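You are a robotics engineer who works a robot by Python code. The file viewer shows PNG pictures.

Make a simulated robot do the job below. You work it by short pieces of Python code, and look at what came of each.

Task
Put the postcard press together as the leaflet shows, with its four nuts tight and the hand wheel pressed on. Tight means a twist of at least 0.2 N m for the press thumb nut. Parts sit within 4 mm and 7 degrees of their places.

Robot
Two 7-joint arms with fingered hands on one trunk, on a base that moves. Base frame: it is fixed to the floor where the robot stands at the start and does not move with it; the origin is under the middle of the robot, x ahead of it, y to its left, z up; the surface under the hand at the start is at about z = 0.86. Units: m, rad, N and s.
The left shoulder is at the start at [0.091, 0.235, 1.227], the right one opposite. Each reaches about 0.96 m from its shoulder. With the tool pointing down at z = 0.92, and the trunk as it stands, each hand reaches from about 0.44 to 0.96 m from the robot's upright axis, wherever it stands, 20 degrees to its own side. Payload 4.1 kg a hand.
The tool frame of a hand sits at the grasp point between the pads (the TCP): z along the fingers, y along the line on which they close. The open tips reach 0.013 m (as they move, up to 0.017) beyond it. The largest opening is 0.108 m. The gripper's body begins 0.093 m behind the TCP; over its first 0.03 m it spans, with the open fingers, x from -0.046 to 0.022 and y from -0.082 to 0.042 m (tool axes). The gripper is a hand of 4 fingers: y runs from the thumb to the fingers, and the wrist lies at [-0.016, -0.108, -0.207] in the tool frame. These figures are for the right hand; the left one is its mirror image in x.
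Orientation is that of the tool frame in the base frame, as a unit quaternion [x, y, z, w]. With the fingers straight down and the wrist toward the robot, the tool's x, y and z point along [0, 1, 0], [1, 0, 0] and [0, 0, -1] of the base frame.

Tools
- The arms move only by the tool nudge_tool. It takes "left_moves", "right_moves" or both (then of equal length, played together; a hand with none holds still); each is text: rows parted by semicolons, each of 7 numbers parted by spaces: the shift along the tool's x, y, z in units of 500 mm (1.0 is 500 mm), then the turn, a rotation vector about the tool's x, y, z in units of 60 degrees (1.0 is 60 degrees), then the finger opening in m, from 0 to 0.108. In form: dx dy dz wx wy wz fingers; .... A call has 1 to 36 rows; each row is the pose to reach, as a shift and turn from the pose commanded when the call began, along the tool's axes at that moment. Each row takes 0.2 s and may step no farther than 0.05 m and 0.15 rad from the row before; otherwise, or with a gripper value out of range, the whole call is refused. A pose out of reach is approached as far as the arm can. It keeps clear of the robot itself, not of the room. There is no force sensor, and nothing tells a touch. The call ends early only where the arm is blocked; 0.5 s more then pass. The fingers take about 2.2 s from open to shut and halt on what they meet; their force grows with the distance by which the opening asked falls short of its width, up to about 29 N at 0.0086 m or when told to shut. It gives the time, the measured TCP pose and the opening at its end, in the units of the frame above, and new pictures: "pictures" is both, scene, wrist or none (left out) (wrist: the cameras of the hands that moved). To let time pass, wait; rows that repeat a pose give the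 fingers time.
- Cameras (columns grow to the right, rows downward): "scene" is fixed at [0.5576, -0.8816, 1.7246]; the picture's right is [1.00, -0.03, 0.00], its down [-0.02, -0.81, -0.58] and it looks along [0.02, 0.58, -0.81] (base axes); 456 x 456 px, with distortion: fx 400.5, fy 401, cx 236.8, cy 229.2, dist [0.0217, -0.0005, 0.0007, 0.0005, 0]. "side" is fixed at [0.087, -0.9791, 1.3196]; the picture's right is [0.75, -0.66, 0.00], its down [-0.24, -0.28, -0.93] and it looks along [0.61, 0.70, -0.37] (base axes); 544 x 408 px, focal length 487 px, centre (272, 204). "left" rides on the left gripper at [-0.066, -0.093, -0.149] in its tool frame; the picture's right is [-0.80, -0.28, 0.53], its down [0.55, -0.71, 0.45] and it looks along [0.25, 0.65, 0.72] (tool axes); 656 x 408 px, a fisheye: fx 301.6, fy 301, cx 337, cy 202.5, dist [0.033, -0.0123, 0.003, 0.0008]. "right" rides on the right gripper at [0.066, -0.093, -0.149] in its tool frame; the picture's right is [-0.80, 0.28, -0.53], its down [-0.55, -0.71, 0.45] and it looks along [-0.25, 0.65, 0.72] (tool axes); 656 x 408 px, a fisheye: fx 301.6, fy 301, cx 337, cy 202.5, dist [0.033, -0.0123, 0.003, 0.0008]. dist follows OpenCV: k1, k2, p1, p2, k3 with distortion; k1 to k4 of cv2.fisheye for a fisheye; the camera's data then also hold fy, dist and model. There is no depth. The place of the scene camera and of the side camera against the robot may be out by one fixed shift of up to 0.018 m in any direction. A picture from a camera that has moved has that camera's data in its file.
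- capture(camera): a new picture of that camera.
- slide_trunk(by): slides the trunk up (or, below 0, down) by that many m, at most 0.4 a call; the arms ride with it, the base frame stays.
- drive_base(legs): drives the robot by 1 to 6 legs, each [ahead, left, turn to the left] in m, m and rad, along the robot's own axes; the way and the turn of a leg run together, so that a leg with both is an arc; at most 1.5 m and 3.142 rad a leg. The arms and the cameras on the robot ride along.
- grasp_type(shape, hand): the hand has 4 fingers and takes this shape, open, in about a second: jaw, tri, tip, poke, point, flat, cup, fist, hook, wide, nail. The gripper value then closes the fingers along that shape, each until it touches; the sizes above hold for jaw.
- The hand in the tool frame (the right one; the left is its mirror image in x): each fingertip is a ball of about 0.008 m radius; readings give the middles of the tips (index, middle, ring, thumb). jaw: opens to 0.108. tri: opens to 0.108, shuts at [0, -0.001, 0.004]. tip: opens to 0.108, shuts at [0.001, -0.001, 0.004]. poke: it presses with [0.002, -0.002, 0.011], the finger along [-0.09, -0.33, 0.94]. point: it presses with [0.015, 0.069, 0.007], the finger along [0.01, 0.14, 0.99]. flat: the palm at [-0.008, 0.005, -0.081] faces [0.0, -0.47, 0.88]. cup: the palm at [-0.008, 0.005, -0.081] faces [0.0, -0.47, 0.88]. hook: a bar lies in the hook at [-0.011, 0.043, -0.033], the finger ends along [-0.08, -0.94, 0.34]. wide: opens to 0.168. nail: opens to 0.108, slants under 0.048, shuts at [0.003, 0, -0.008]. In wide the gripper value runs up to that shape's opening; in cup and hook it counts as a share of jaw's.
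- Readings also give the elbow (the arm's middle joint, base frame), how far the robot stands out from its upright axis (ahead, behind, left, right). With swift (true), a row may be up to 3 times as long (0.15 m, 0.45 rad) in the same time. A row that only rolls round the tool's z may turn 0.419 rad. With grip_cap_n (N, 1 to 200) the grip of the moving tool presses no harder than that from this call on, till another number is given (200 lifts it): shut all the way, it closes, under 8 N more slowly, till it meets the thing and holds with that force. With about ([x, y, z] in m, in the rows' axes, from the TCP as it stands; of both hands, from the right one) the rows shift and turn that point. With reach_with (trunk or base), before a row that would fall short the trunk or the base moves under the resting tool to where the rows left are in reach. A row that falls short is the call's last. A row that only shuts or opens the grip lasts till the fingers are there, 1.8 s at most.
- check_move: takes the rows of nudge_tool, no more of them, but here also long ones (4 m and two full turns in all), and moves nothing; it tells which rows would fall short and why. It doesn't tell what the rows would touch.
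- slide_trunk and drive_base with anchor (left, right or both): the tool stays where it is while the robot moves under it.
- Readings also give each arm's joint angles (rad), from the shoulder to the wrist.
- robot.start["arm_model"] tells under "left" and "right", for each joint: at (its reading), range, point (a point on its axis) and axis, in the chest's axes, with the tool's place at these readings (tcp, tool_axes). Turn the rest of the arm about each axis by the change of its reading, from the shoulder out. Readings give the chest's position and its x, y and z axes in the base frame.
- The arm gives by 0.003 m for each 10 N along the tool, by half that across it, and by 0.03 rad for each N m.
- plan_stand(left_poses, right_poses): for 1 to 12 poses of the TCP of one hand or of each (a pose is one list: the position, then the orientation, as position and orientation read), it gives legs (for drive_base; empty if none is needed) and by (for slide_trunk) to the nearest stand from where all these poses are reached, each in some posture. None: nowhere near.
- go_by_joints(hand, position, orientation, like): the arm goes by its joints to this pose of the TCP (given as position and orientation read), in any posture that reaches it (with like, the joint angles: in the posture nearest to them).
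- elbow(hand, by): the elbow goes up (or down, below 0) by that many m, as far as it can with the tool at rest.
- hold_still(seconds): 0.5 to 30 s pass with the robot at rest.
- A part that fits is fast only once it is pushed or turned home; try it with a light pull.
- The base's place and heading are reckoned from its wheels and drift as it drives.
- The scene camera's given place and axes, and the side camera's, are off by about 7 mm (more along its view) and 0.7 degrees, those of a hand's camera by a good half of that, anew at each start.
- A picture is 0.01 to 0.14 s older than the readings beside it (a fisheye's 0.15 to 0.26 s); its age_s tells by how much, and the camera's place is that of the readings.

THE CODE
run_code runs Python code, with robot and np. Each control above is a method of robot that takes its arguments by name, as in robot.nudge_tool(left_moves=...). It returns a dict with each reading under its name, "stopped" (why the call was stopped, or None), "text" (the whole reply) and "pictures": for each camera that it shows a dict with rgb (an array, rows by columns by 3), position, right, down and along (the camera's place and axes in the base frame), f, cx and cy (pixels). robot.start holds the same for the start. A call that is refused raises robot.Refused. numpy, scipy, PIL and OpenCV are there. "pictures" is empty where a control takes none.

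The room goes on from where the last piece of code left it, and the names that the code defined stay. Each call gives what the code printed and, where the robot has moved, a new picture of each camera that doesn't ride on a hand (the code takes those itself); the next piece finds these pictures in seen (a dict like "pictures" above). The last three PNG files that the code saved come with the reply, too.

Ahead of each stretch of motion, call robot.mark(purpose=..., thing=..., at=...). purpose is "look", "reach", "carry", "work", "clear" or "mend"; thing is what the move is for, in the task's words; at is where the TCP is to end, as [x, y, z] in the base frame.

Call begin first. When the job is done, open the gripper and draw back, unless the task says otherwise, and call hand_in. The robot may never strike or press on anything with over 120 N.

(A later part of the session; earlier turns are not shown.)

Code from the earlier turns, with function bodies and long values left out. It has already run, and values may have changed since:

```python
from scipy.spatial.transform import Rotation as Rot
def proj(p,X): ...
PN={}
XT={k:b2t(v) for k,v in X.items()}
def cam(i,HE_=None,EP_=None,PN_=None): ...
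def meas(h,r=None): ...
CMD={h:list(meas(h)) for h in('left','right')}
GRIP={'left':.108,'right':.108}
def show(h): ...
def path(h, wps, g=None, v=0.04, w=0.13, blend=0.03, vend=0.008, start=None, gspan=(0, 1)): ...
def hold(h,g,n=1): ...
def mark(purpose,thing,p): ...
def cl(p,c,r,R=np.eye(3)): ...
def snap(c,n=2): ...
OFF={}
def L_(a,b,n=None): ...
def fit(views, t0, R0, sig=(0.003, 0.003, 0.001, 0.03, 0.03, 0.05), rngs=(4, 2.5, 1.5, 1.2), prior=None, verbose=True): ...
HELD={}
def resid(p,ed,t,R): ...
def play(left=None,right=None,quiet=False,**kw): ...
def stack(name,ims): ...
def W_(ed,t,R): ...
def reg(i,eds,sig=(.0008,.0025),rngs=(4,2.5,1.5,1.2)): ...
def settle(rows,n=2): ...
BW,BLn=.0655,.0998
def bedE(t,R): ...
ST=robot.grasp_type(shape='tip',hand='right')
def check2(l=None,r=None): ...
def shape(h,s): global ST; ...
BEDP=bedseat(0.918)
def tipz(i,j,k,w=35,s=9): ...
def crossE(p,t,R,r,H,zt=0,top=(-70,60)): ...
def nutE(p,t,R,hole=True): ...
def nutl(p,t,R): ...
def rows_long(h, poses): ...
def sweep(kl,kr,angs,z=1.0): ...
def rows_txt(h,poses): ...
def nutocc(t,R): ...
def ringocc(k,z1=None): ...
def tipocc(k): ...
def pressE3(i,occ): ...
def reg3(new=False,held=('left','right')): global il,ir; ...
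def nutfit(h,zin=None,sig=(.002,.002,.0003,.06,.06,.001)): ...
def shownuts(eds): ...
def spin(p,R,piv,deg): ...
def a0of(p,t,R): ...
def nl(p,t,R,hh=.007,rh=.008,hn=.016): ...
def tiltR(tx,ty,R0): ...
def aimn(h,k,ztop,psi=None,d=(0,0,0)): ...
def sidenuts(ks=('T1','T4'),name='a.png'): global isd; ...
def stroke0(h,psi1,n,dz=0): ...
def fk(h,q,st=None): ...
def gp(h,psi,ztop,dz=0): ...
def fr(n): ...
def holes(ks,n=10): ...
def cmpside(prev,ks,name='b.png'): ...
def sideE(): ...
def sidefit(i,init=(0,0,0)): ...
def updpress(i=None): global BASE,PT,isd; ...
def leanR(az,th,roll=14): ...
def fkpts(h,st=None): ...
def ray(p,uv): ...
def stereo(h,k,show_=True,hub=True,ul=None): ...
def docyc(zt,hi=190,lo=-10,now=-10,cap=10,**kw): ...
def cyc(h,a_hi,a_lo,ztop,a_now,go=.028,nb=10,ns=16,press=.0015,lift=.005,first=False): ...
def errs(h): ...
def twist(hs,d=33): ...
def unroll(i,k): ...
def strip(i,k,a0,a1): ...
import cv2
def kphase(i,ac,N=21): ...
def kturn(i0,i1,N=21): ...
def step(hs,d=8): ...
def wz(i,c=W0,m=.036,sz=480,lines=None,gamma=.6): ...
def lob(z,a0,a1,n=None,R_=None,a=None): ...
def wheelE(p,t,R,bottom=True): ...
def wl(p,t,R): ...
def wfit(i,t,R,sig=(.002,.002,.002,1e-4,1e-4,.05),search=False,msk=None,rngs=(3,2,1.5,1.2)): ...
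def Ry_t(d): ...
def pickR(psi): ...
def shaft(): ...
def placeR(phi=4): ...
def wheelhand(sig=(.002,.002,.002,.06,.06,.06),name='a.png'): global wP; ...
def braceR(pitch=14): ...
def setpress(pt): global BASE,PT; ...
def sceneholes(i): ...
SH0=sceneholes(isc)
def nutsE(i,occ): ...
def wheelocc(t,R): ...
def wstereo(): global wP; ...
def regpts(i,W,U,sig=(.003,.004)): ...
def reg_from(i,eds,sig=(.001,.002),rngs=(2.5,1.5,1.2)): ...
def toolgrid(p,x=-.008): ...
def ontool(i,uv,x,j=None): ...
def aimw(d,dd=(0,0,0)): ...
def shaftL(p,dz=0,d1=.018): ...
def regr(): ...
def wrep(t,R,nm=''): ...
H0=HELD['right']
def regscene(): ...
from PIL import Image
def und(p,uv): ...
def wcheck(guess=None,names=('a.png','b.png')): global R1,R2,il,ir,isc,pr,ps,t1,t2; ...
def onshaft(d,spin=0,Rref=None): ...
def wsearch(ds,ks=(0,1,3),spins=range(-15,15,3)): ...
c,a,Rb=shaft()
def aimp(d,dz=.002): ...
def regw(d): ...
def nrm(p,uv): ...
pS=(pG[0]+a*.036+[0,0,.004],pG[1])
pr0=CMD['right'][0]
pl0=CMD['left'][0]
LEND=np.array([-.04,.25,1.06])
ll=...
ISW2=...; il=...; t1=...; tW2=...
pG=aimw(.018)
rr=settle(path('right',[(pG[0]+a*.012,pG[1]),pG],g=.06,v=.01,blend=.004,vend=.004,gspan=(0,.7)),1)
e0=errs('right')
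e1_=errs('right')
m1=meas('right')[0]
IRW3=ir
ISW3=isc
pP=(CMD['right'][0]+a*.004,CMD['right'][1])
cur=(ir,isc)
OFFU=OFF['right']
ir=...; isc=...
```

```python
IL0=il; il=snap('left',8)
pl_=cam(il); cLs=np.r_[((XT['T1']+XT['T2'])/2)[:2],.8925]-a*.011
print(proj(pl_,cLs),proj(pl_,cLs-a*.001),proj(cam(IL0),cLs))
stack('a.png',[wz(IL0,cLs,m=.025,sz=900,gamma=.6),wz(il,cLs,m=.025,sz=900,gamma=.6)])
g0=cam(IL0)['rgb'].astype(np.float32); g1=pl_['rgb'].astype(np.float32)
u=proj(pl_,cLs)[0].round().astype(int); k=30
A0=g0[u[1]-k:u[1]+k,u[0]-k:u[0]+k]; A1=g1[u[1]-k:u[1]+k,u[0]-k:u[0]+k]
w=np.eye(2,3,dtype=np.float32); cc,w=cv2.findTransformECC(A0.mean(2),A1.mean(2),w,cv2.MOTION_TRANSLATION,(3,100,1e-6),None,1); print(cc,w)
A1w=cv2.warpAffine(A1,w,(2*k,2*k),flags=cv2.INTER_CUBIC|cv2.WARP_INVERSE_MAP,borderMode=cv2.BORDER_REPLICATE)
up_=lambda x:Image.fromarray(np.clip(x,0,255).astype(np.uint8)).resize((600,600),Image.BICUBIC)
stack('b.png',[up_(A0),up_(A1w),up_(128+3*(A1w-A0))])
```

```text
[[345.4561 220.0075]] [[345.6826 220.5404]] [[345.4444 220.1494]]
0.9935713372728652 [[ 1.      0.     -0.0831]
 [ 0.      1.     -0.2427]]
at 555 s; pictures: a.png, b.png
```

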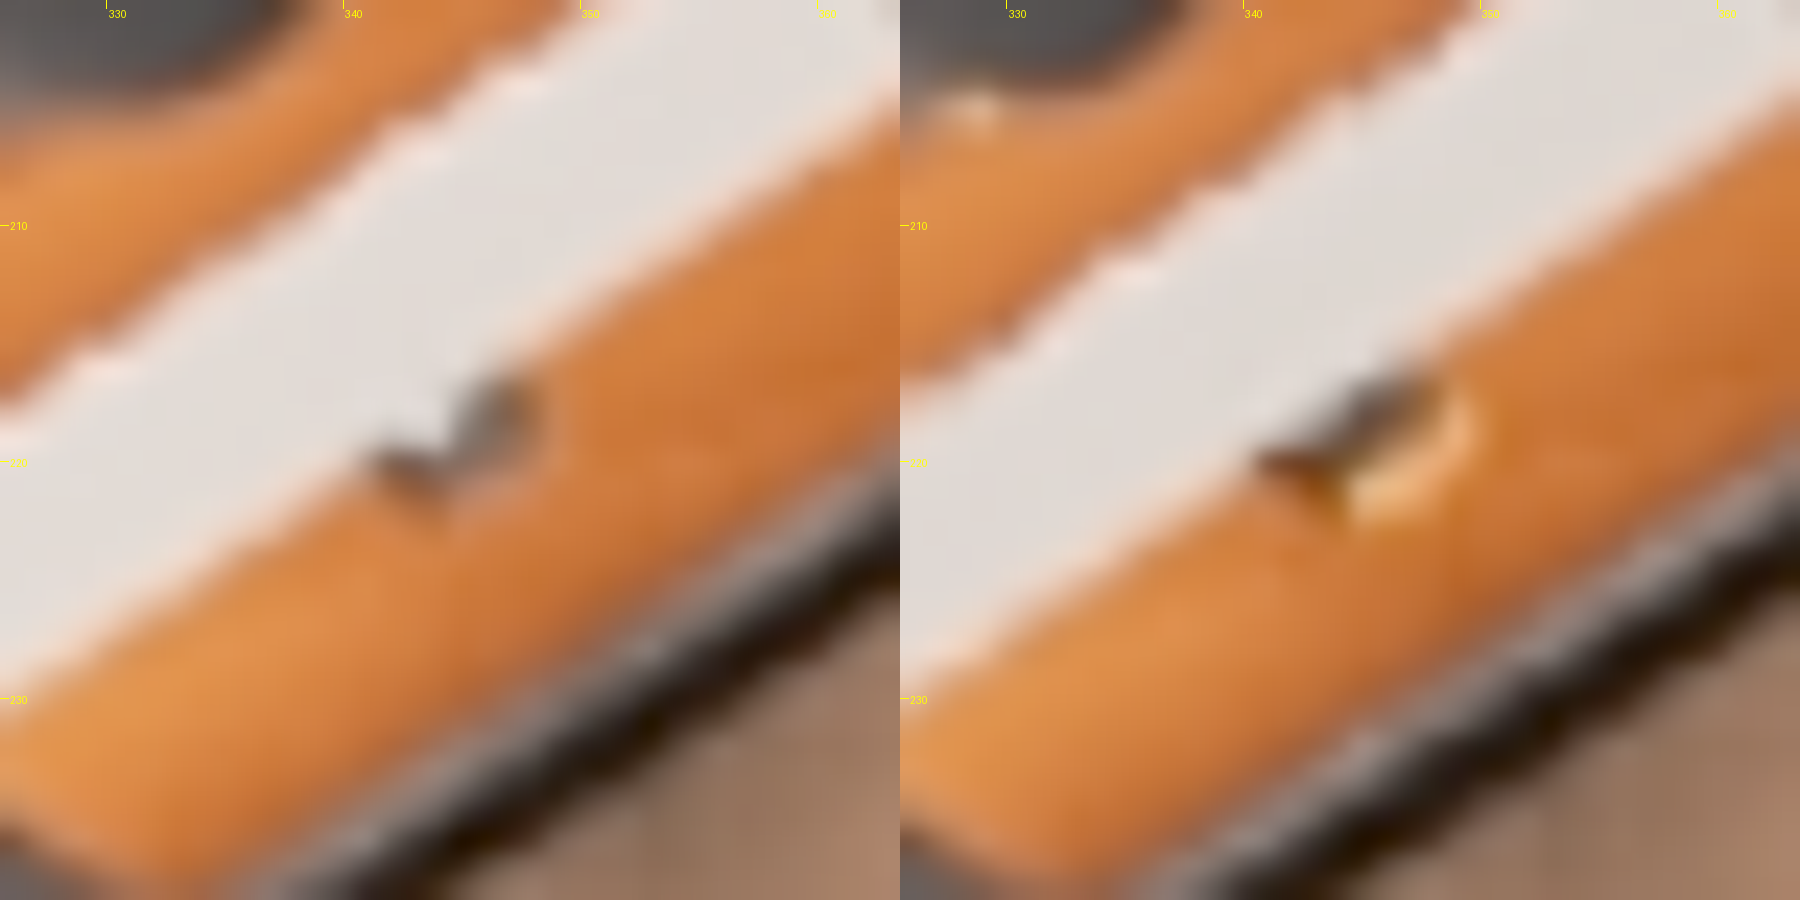

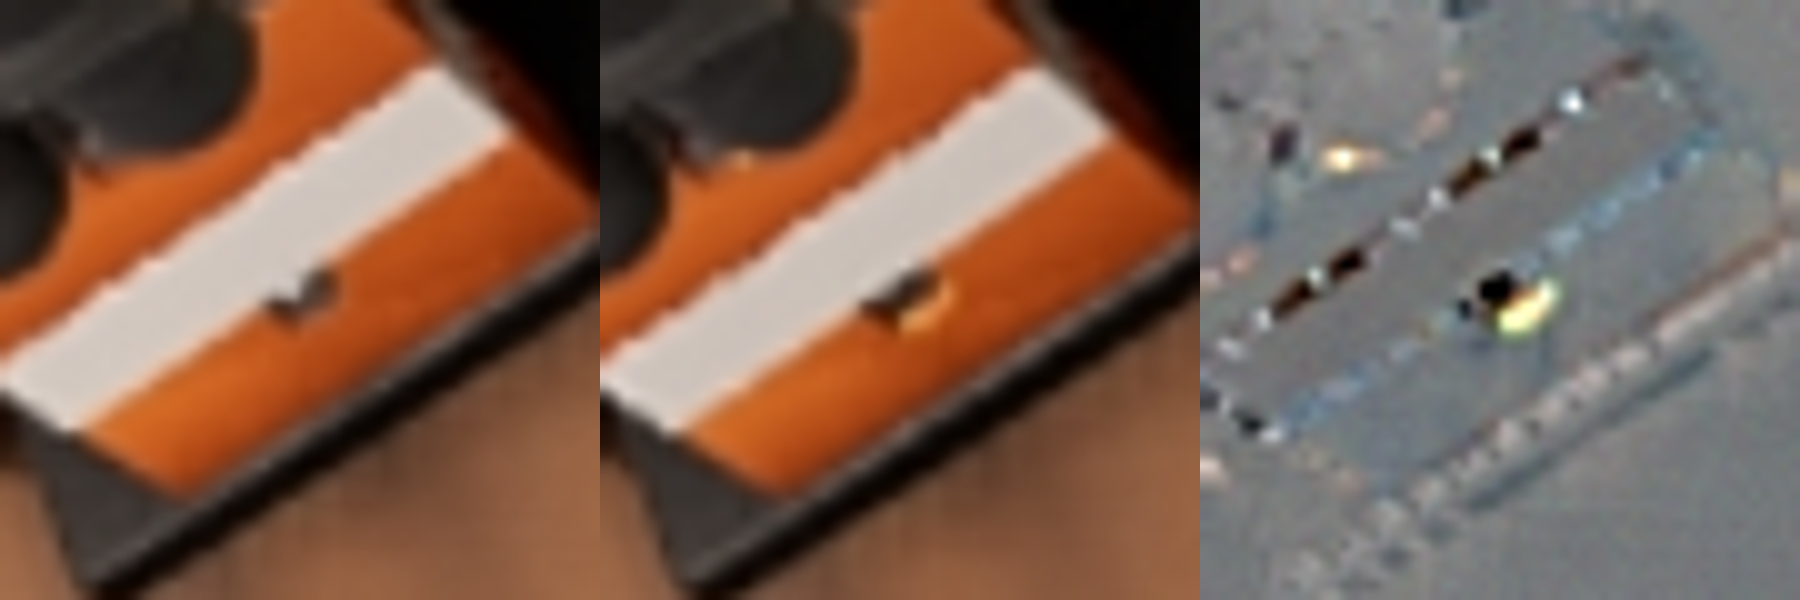

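```python
p0,Rc=CMD['right']; pm=p0-a*.003
REND=np.array([-.05,-.21,1.05])
GRIP['right']=.07
away=path('right',[(pm+a*.04+[0,0,.008],None),(np.array([-.03,-.19,.97]),None),(REND,None)],g=.108,v=.03,blend=.012,gspan=(.0,.6),start=(pm,Rc))
GRIP['right']=0.
if check2(None,[(pm,Rc,0.),(pm,Rc,.07)]+away):
    mark('clear','hand wheel',REND)
    play(right=[(pm,Rc,0.),(pm,Rc,.07)],grip_cap_n=5)
    if ST['right_width']>.058: play(right=away)
show('left')
il=snap('left',3); ir=snap('right',4); isc=snap('scene',8); isd=snap('side',6)
print('press',((sceneholes(isc)-SH0)*1000).round(1).tolist())
Image.fromarray(cam(ir)['rgb'].astype(np.uint8)).resize((1312,816)).save('a.png')
wz(isc,np.array([-.006,0,.92]),m=.17,sz=1000,gamma=.8).save('b.png')
wz(isd,np.array([-.006,0,.92]),m=.17,sz=1000,gamma=.8).save('c.png')
print(BEDP)
```

```text
every row is in reach
right p [-0.0082 -0.1078  0.8967] psi -2.2 zax [ 0.0144  0.9406 -0.3391] err mm [ 0.9  0.3 -0.4] deg [0.31 0.02 0.05] w 0.0714 q [ 0.1   0.99 -0.41  1.54  2.38 -0.62 -0.18] stop None
right p [-0.0493 -0.2099  1.0506] psi -2.2 zax [ 0.0133  0.9402 -0.3403] err mm [0.7 0.1 0.6] deg [0.24 0.08 0.09] w 0.104 q [-0.14  1.27 -0.04  1.72  2.5  -0.77 -0.01] stop None
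left p [-0.0407  0.2485  1.0611] psi -91.5 zax [-0.0006  0.006  -1.    ] err mm [-0.7 -1.5  1.1] deg [ 0.19  0.04 -0.2 ] w 0.1042 q [ 1.78  0.87 -2.2   1.9  -0.39  0.28  1.79] stop None
press [[0.2, -1.1], [0.2, -0.2], [-0.2, 0.0], [-0.3, -0.2]]
(array([-0.0037,  0.002 ,  0.918 ]), array([[ 0.9999,  0.0104,  0.    ],
       [-0.0104,  0.9999, -0.    ],
       [-0.    ,  0.    ,  1.    ]]))
at 559 s; pictures: scene, side, a.png, b.png, c.png
```

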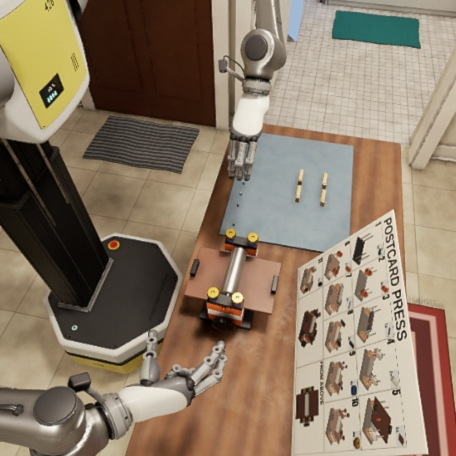

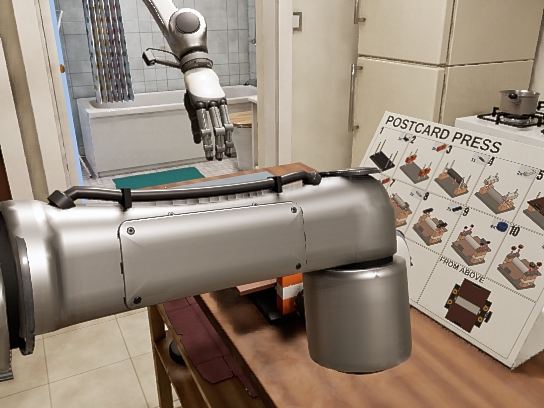

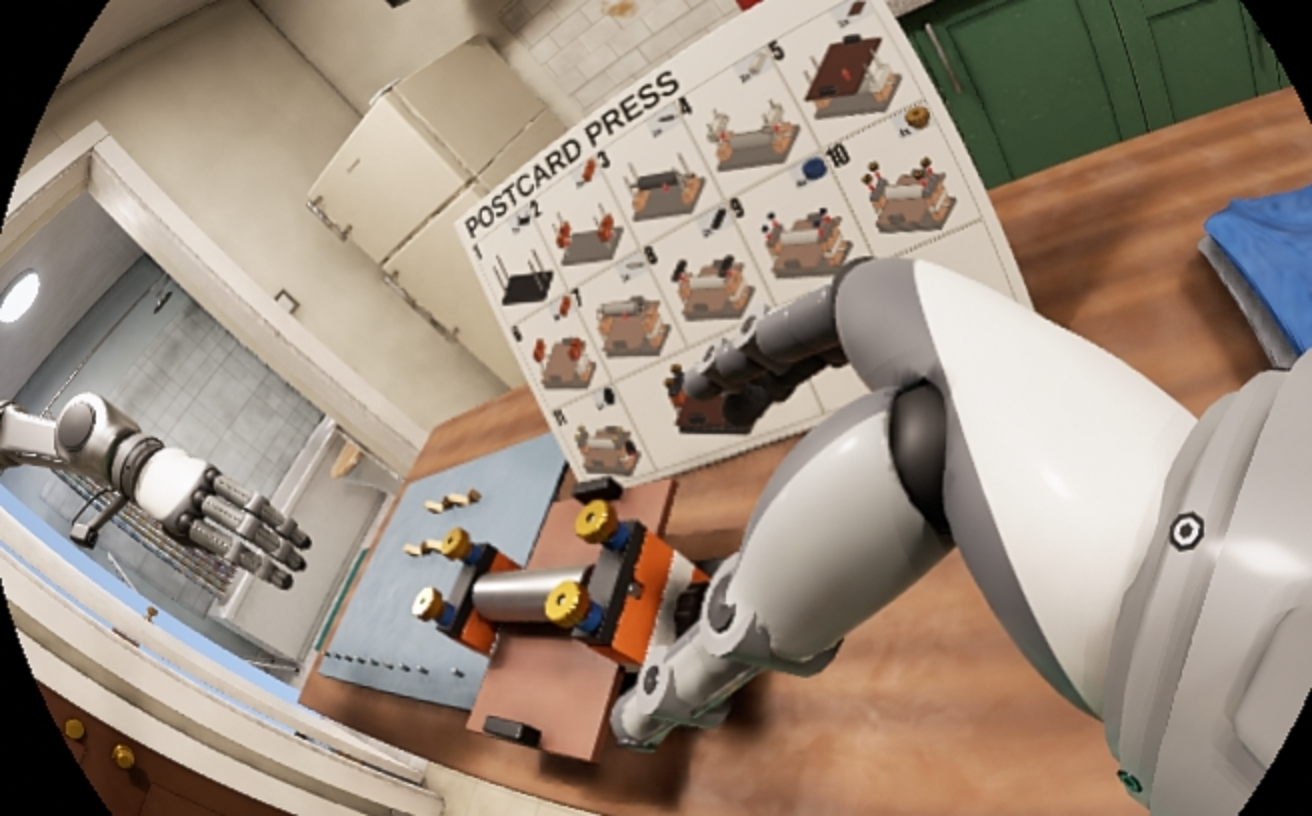

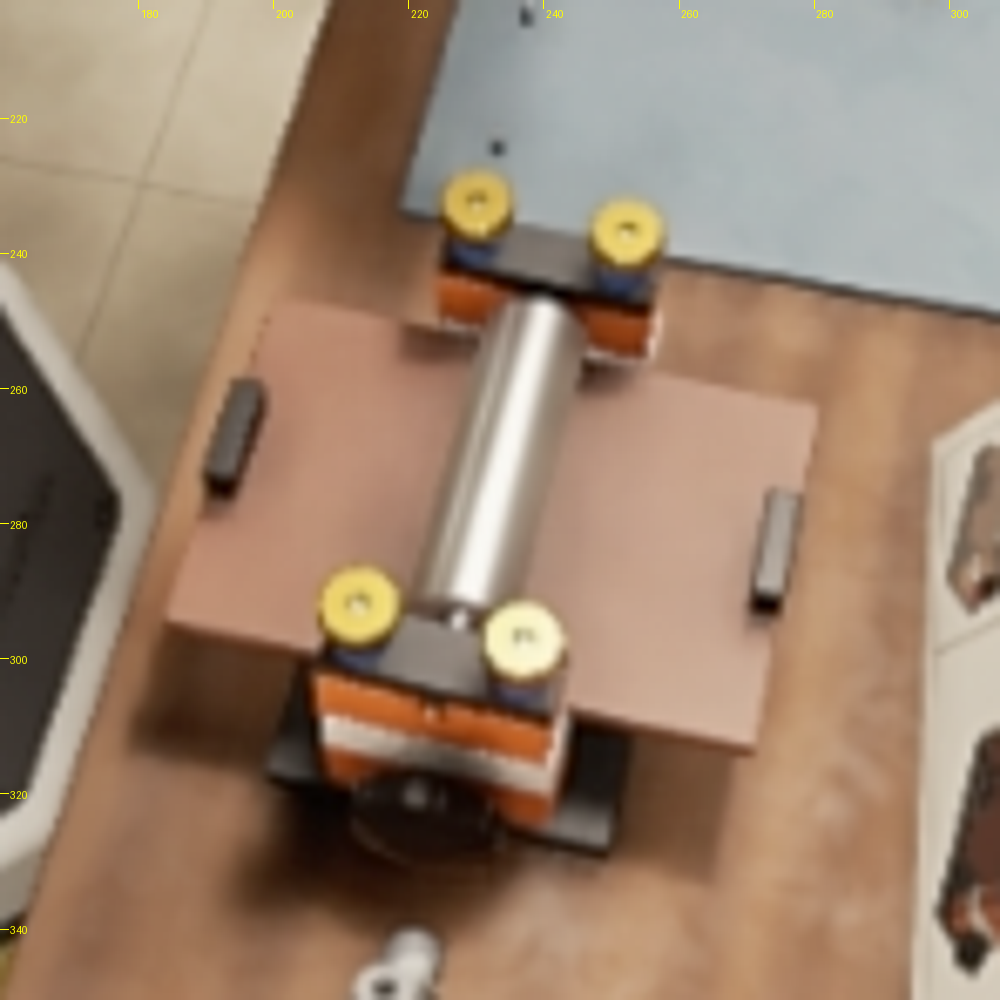

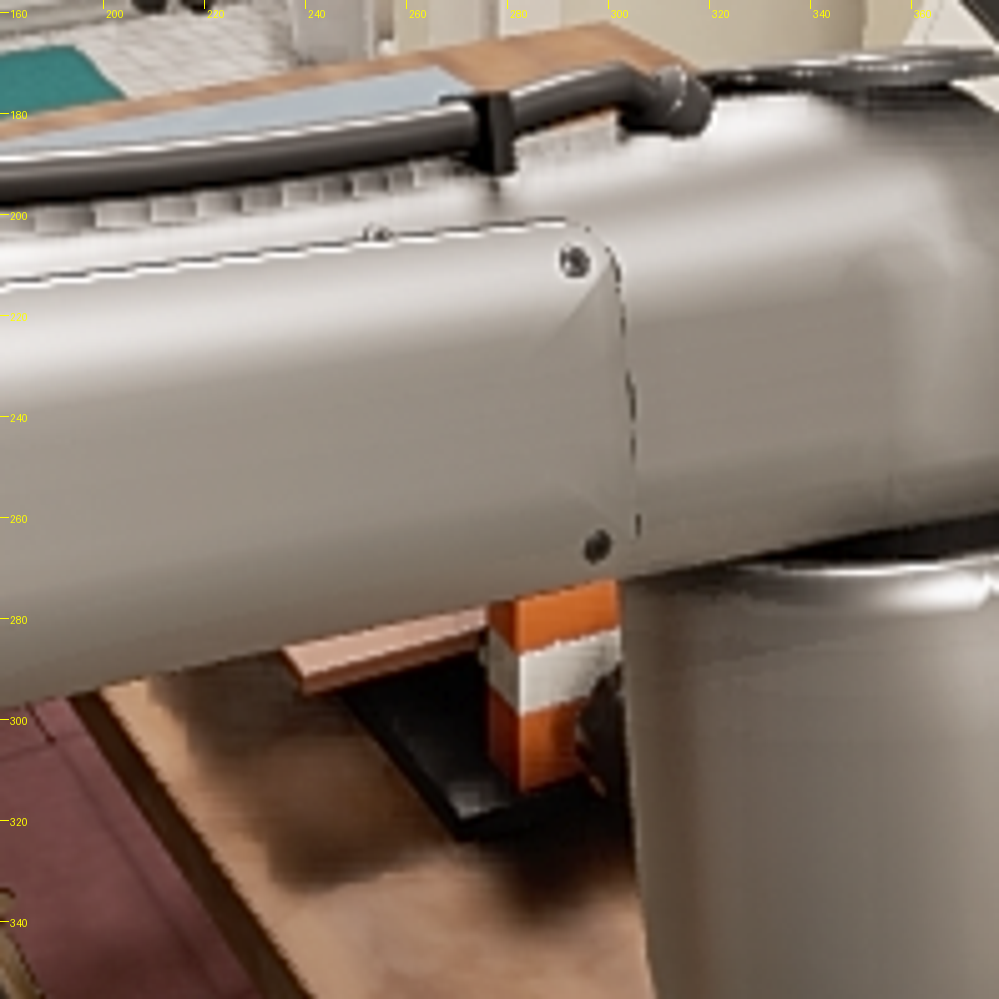

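```python
c,a,Rb=shaft(); ctr=np.r_[np.mean([XT[k][:2] for k in('T1','T2','T3','T4')],0),.918]
def rel(t): return (np.array([(t-ctr)@Rb[:,0],(t-ctr)@Rb[:,1],t[2]-ctr[2]])*1000).round(1)
def bedfit(i,sig=(.004,.003,.0003,.002,.002,.02)):
    p=cam(i); ed=bedE(np.zeros(3),np.eye(3))
    t,R=fit([(p,ed)],ctr,Rb,sig=sig,rngs=(4,3,2,1.5,1.2),verbose=False); print(i,'bed rel',rel(t),'yaw',np.degrees(Rot.from_matrix(Rb.T@R).as_rotvec()).round(2),resid(p,ed,t,R)); return t,R
def bedl(p,t,R): return [proj(p,t+np.array([[-BLn,-BW,0],[BLn,-BW,0],[BLn,BW,0],[-BLn,BW,0],[-BLn,-BW,0]]).repeat(1,0)[np.r_[0:5]]@R.T)]
print(BLn,BW)
regscene(); tb,Rbd=bedfit(isc); bedfit('sc12')
OFFU=OFF['right']; regw(.02); OFF['right']=OFFU; tb2,Rb2=bedfit(ir)
ps=cam(isc); pr=cam(ir)
tw_,Rw_=onshaft(.0198,-12)
nut=lambda p:[cl(p,np.r_[XT[k][:2],.9802],.0118,np.eye(3)) for k in('T1','T2','T3','T4')]
wz(isc,np.array([-.006,0,.92]),m=.15,sz=1000,gamma=.7,lines=bedl(ps,ctr,Rb)+wl(ps,tw_,Rw_)+nut(ps)).save('b.png')
wz(ir,np.array([-.006,-.02,.93]),m=.13,sz=1000,gamma=.7,lines=bedl(pr,ctr,Rb)+wl(pr,tw_,Rw_)+nut(pr)).save('a.png')
wz(ir,np.array([-.006,-.02,.93]),m=.13,sz=1000,gamma=.7).save('c.png')
```

```text
0.0998 0.0655
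reg sc21 [ 0.71  1.52  3.75  0.01  0.01 -0.01] [-0.2, -0.05, -0.2, 1.05, 0.4, 0.2, -0.6, -0.7, -0.1, 0.0, 0.5, 0.9]
sc21 bed rel [ 0.6 -2.4 -0.1] yaw [ 0.07 -0.02  0.11] [0.1, -0.2, 0.2, -0.1, 0.0, 0.6]
sc12 bed rel [ 0.1 -1.1 -0.1] yaw [ 0.02 -0.04 -0.23] [0.1, -0.1, 0.2, -0.2, -0.2, 0.8]
reg ri133 [ 1.93  1.48  0.44 -0.51  3.1  -0.54] [1.1, 1.25, 0.8, 0.8, -1.0, -0.4, 0.4, -1.15, -0.6, 0.7, -0.2, -0.1, 0.25, 0.3, 0.2, 0.3, -0.6, 0.2, -0.1, 0.2, -0.1, -0.2, 0.5, -0.4, 0.25, 0.1, 0.1, -0.5, 0.1, -0.2, 0.2]
ri133 true [-0.0501 -0.2128  1.0472] cmd-true mm [0.1 2.8 2.8] deg(tool) [ 0.16 -0.24 -0.24]
ri133 bed rel [ 0.3 -3.8 -0. ] yaw [ 0.02  0.03 -0.08] [0.3, -0.05, 0.3, 0.3, -0.5, -0.1]
at 559 s; pictures: b.png, a.png, c.png
```

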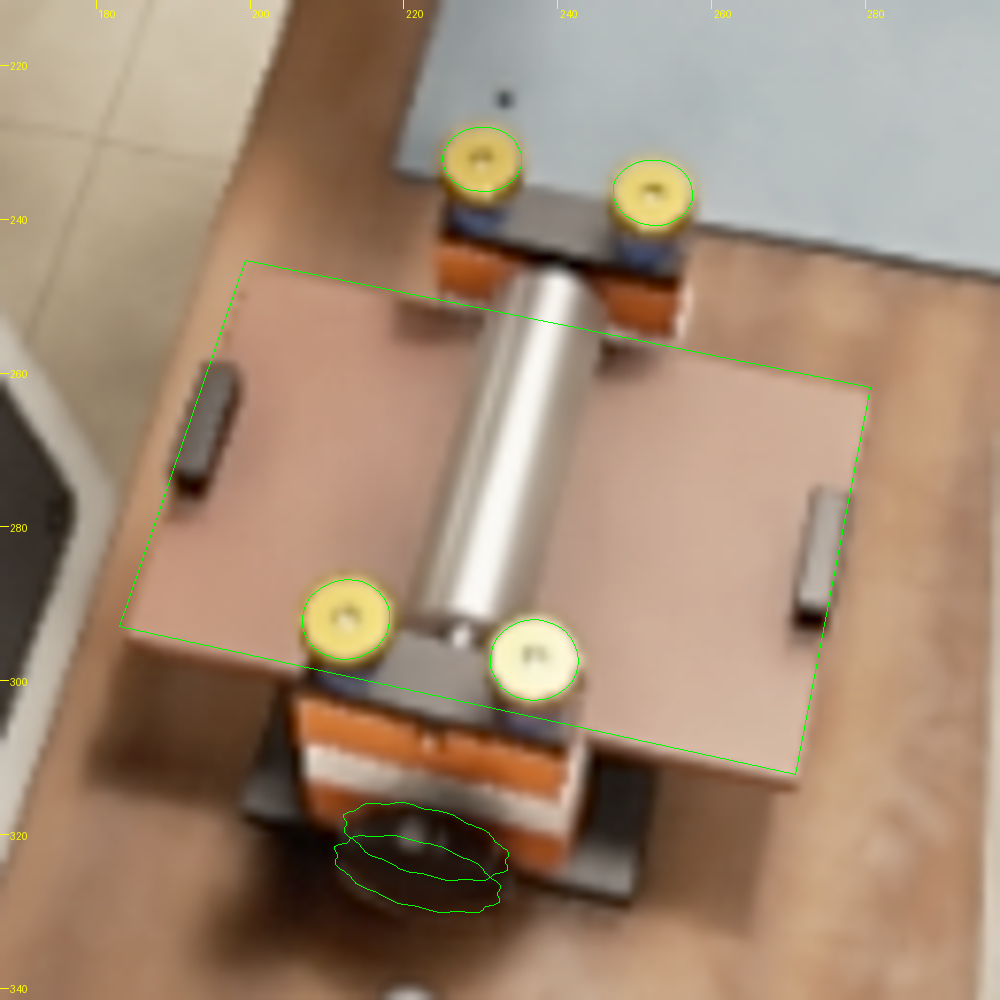

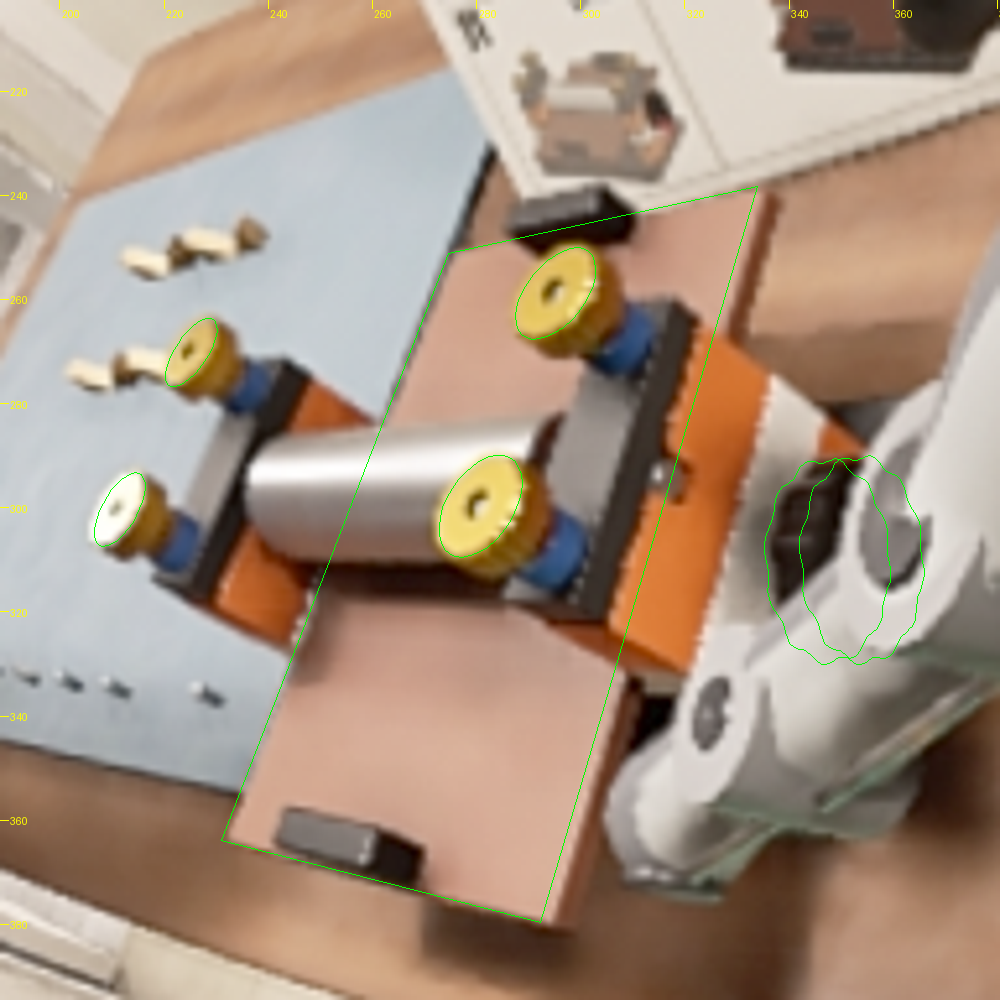

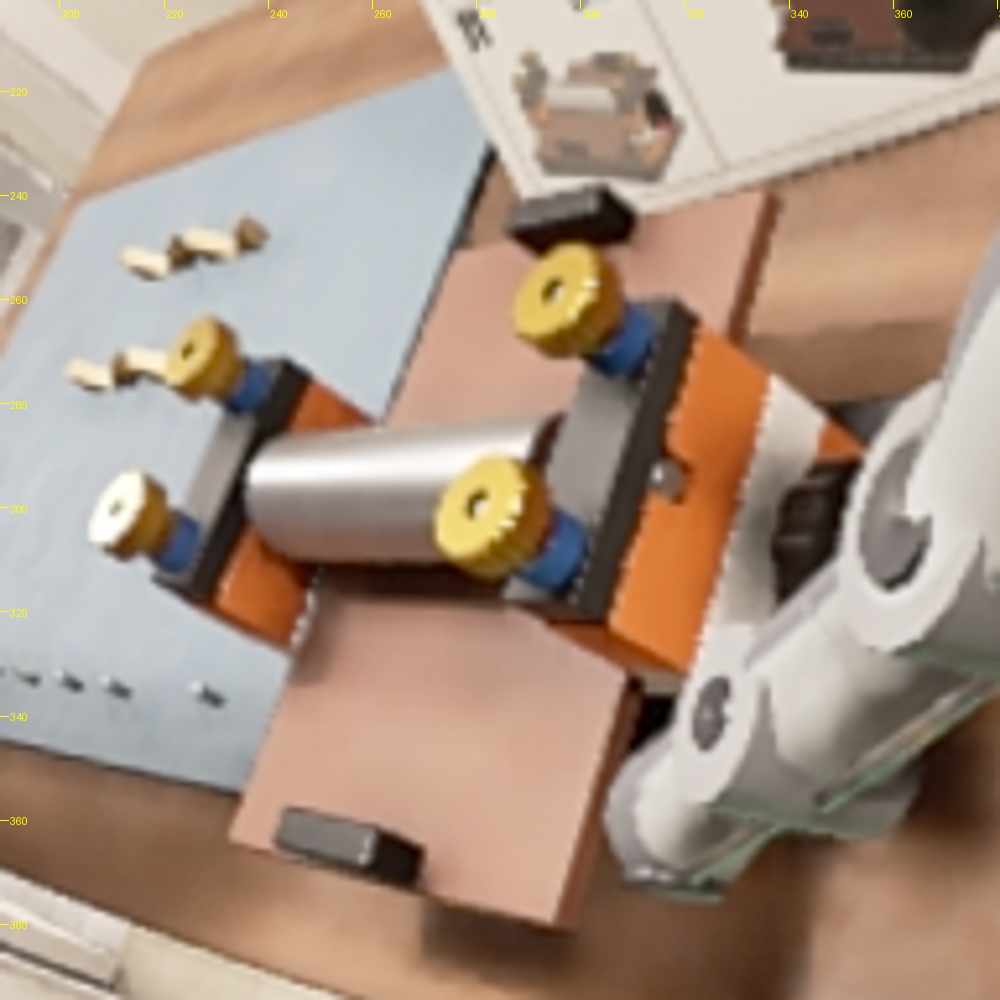

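```python
pl_=cam(il)
try:
    e=pressE3(il,[])+nutsE(il,[]); reg(il,e,sig=(.0015,.003),rngs=(6,4,2.5,1.5,1.2))
except Exception as ex: print('ex',ex)
pl_=cam(il); ed=bedE(np.zeros(3),np.eye(3))
edl=[ed[0],ed[1],ed[4],ed[5]]
edl=[L_([-BLn+.003,s*BW,0],[-.05,s*BW,0],30) for s in(1,-1)]+[L_([-BLn,s*.024,0],[-BLn,s*(BW-.003),0]) for s in(1,-1)]
edl=W_(edl,np.zeros(3),np.eye(3))
t,R=fit([(ps,ed),(pr,ed),(pl_,edl)],ctr+[0,-.001,-.001],Rb,sig=(.004,.003,.003,.01,.01,.02),rngs=(3,2,1.5,1.2)); print('bed rel',rel(t),np.degrees(Rot.from_matrix(Rb.T@R).as_rotvec()).round(2))
stack('a.png',[wz(il,np.array([-.03,.0,.92]),m=.12,sz=950,gamma=.7,lines=bedl(pl_,t,R)+nut(pl_)),wz(ir,np.array([-.006,-.02,.93]),m=.13,sz=950,gamma=.7,lines=bedl(pr,t,R))])
stack('b.png',[wz(ISW2,tw_,m=.05,sz=900,gamma=.5,lines=wl(cam(ISW2),tw_,Rw_)),wz(isc,tw_,m=.05,sz=900,gamma=.5,lines=wl(ps,tw_,Rw_))])
```

```text
reg le139 [-0.06  0.46  1.31 -0.95  1.73  0.39] [-0.3, 0.55, -0.2, 0.1, 0.0, -0.9, None, -0.6, -0.4, -1.05, -1.2, 1.4, -0.3, -0.25, 0.1, 0.1, 0.1, 0.2, -0.3, -0.05, -0.3, 0.1]
fit t [-0.0057 -0.0016  0.9165] d mm [ 0.7 -0.7 -0.5] rot deg [ 0.61 -0.01  0.02] med 0.19 n 458 sd [0.09 0.14 0.14 0.1  0.09 0.08]
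bed rel [ 0.7 -1.6 -1.5] [0.61 0.01 0.02]
at 559 s; pictures: a.png, b.png
```

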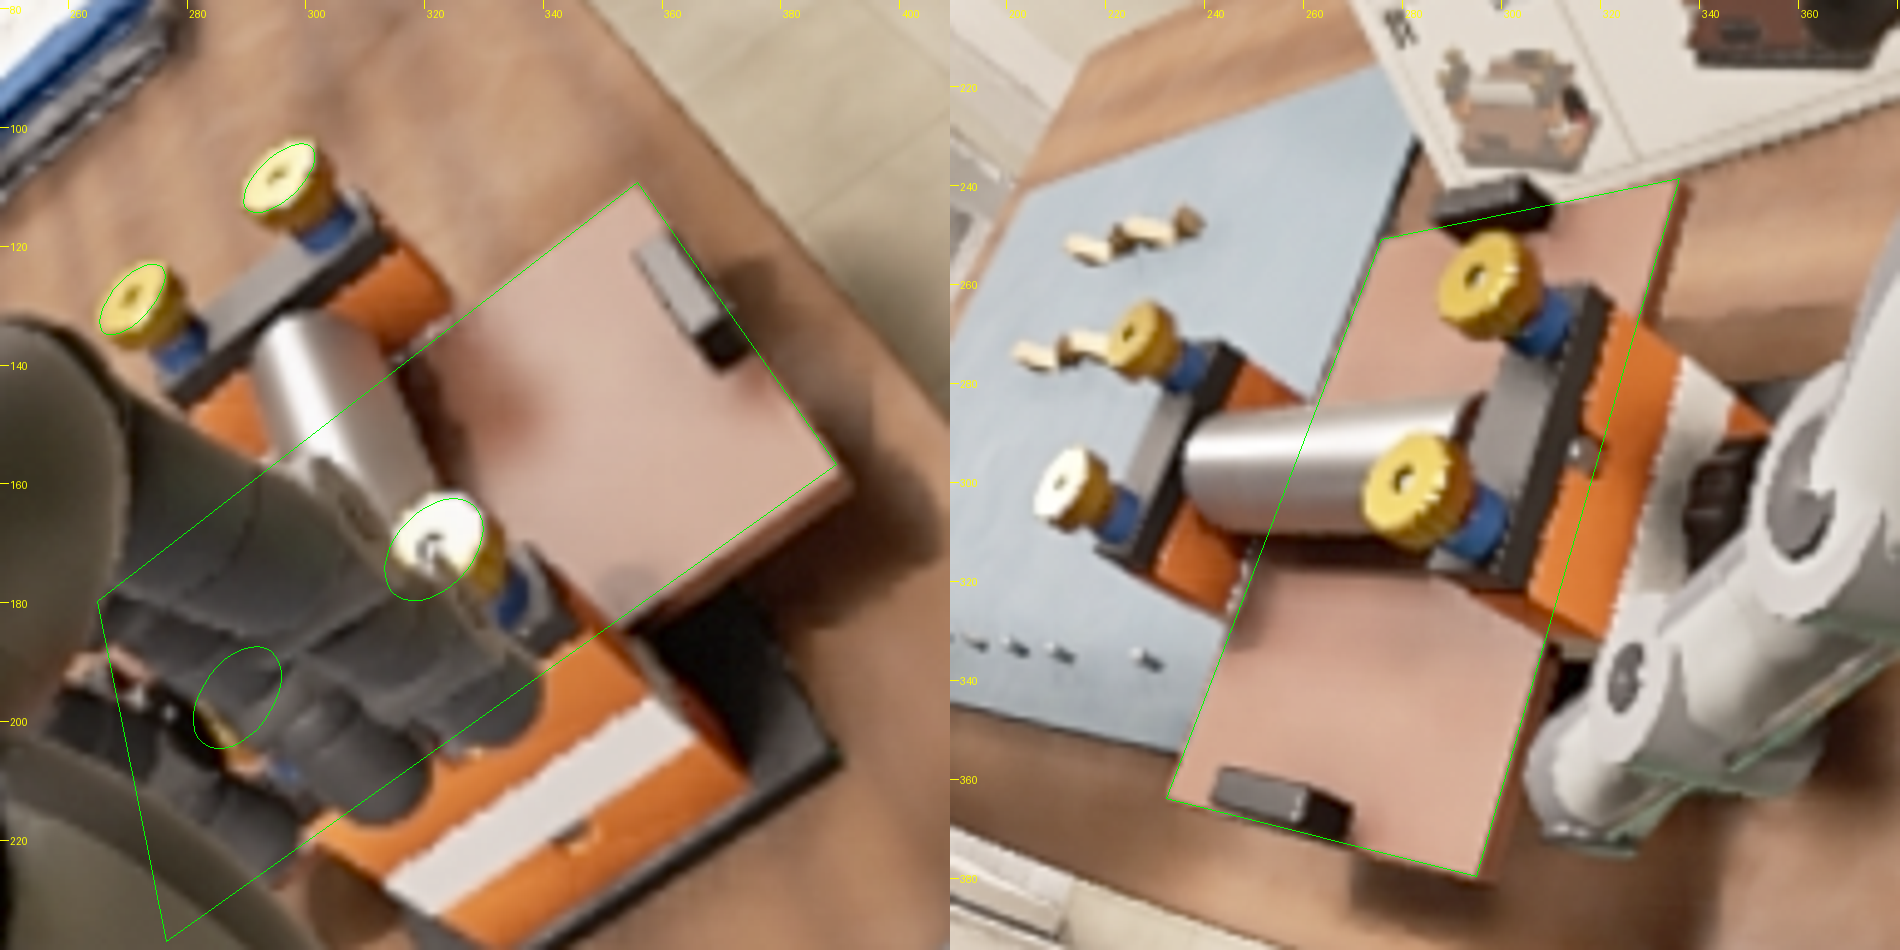

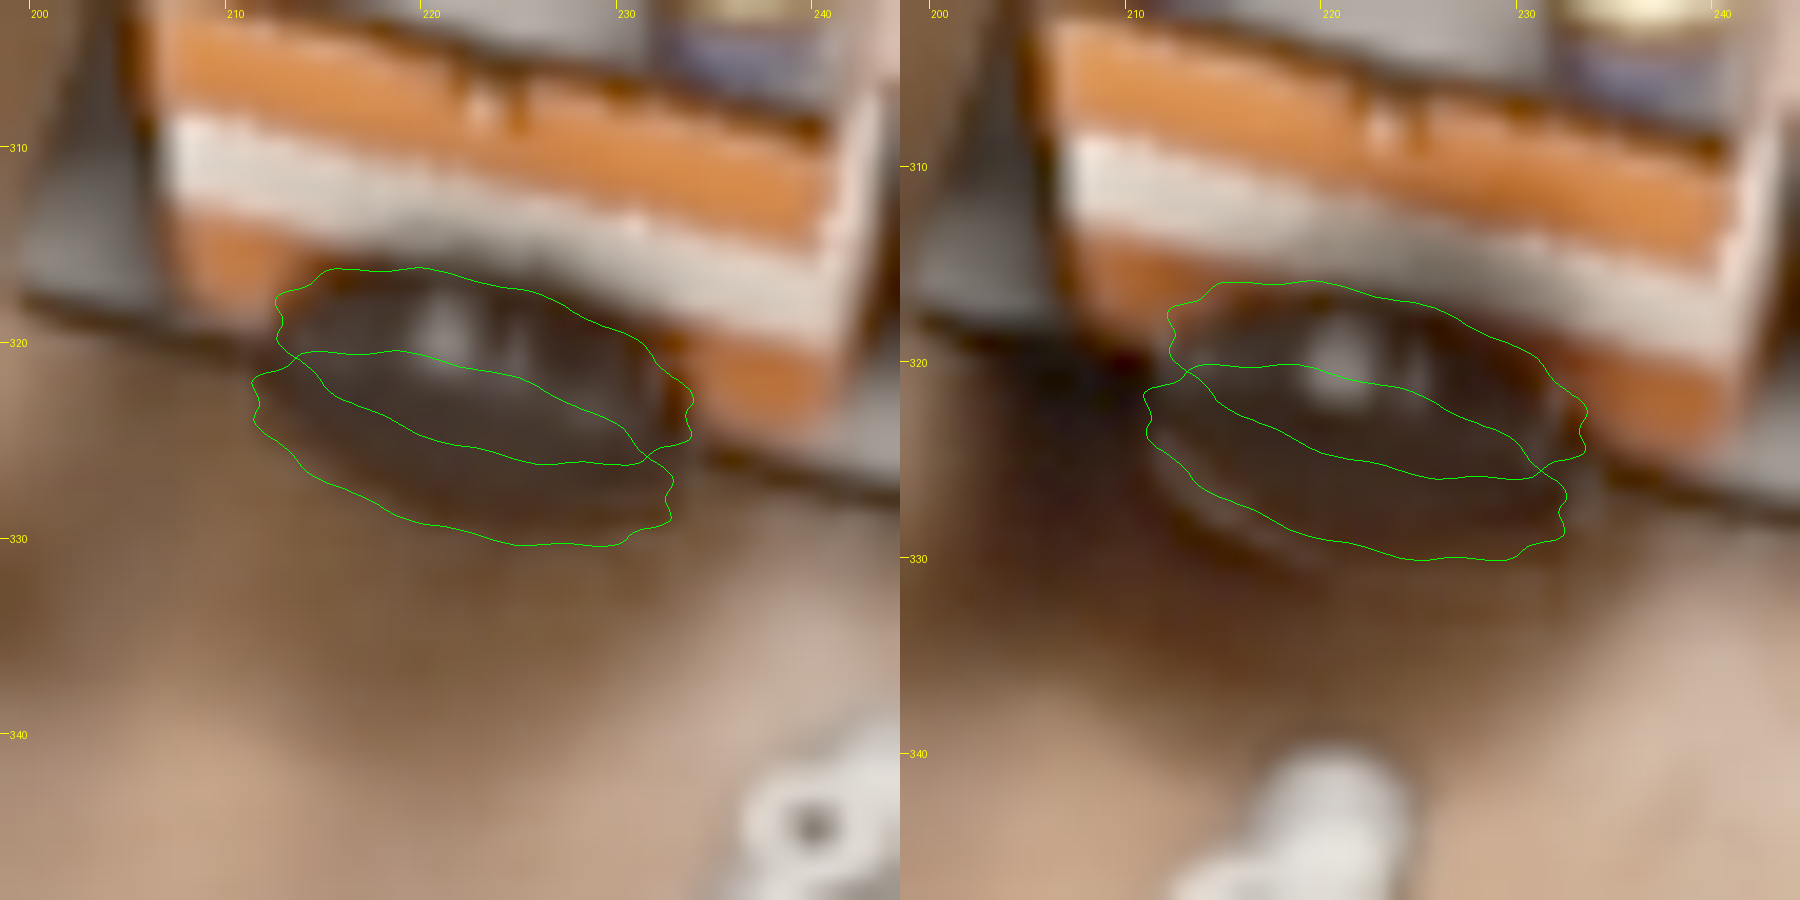

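Request:
hand_in()

```text
Handed in.
```

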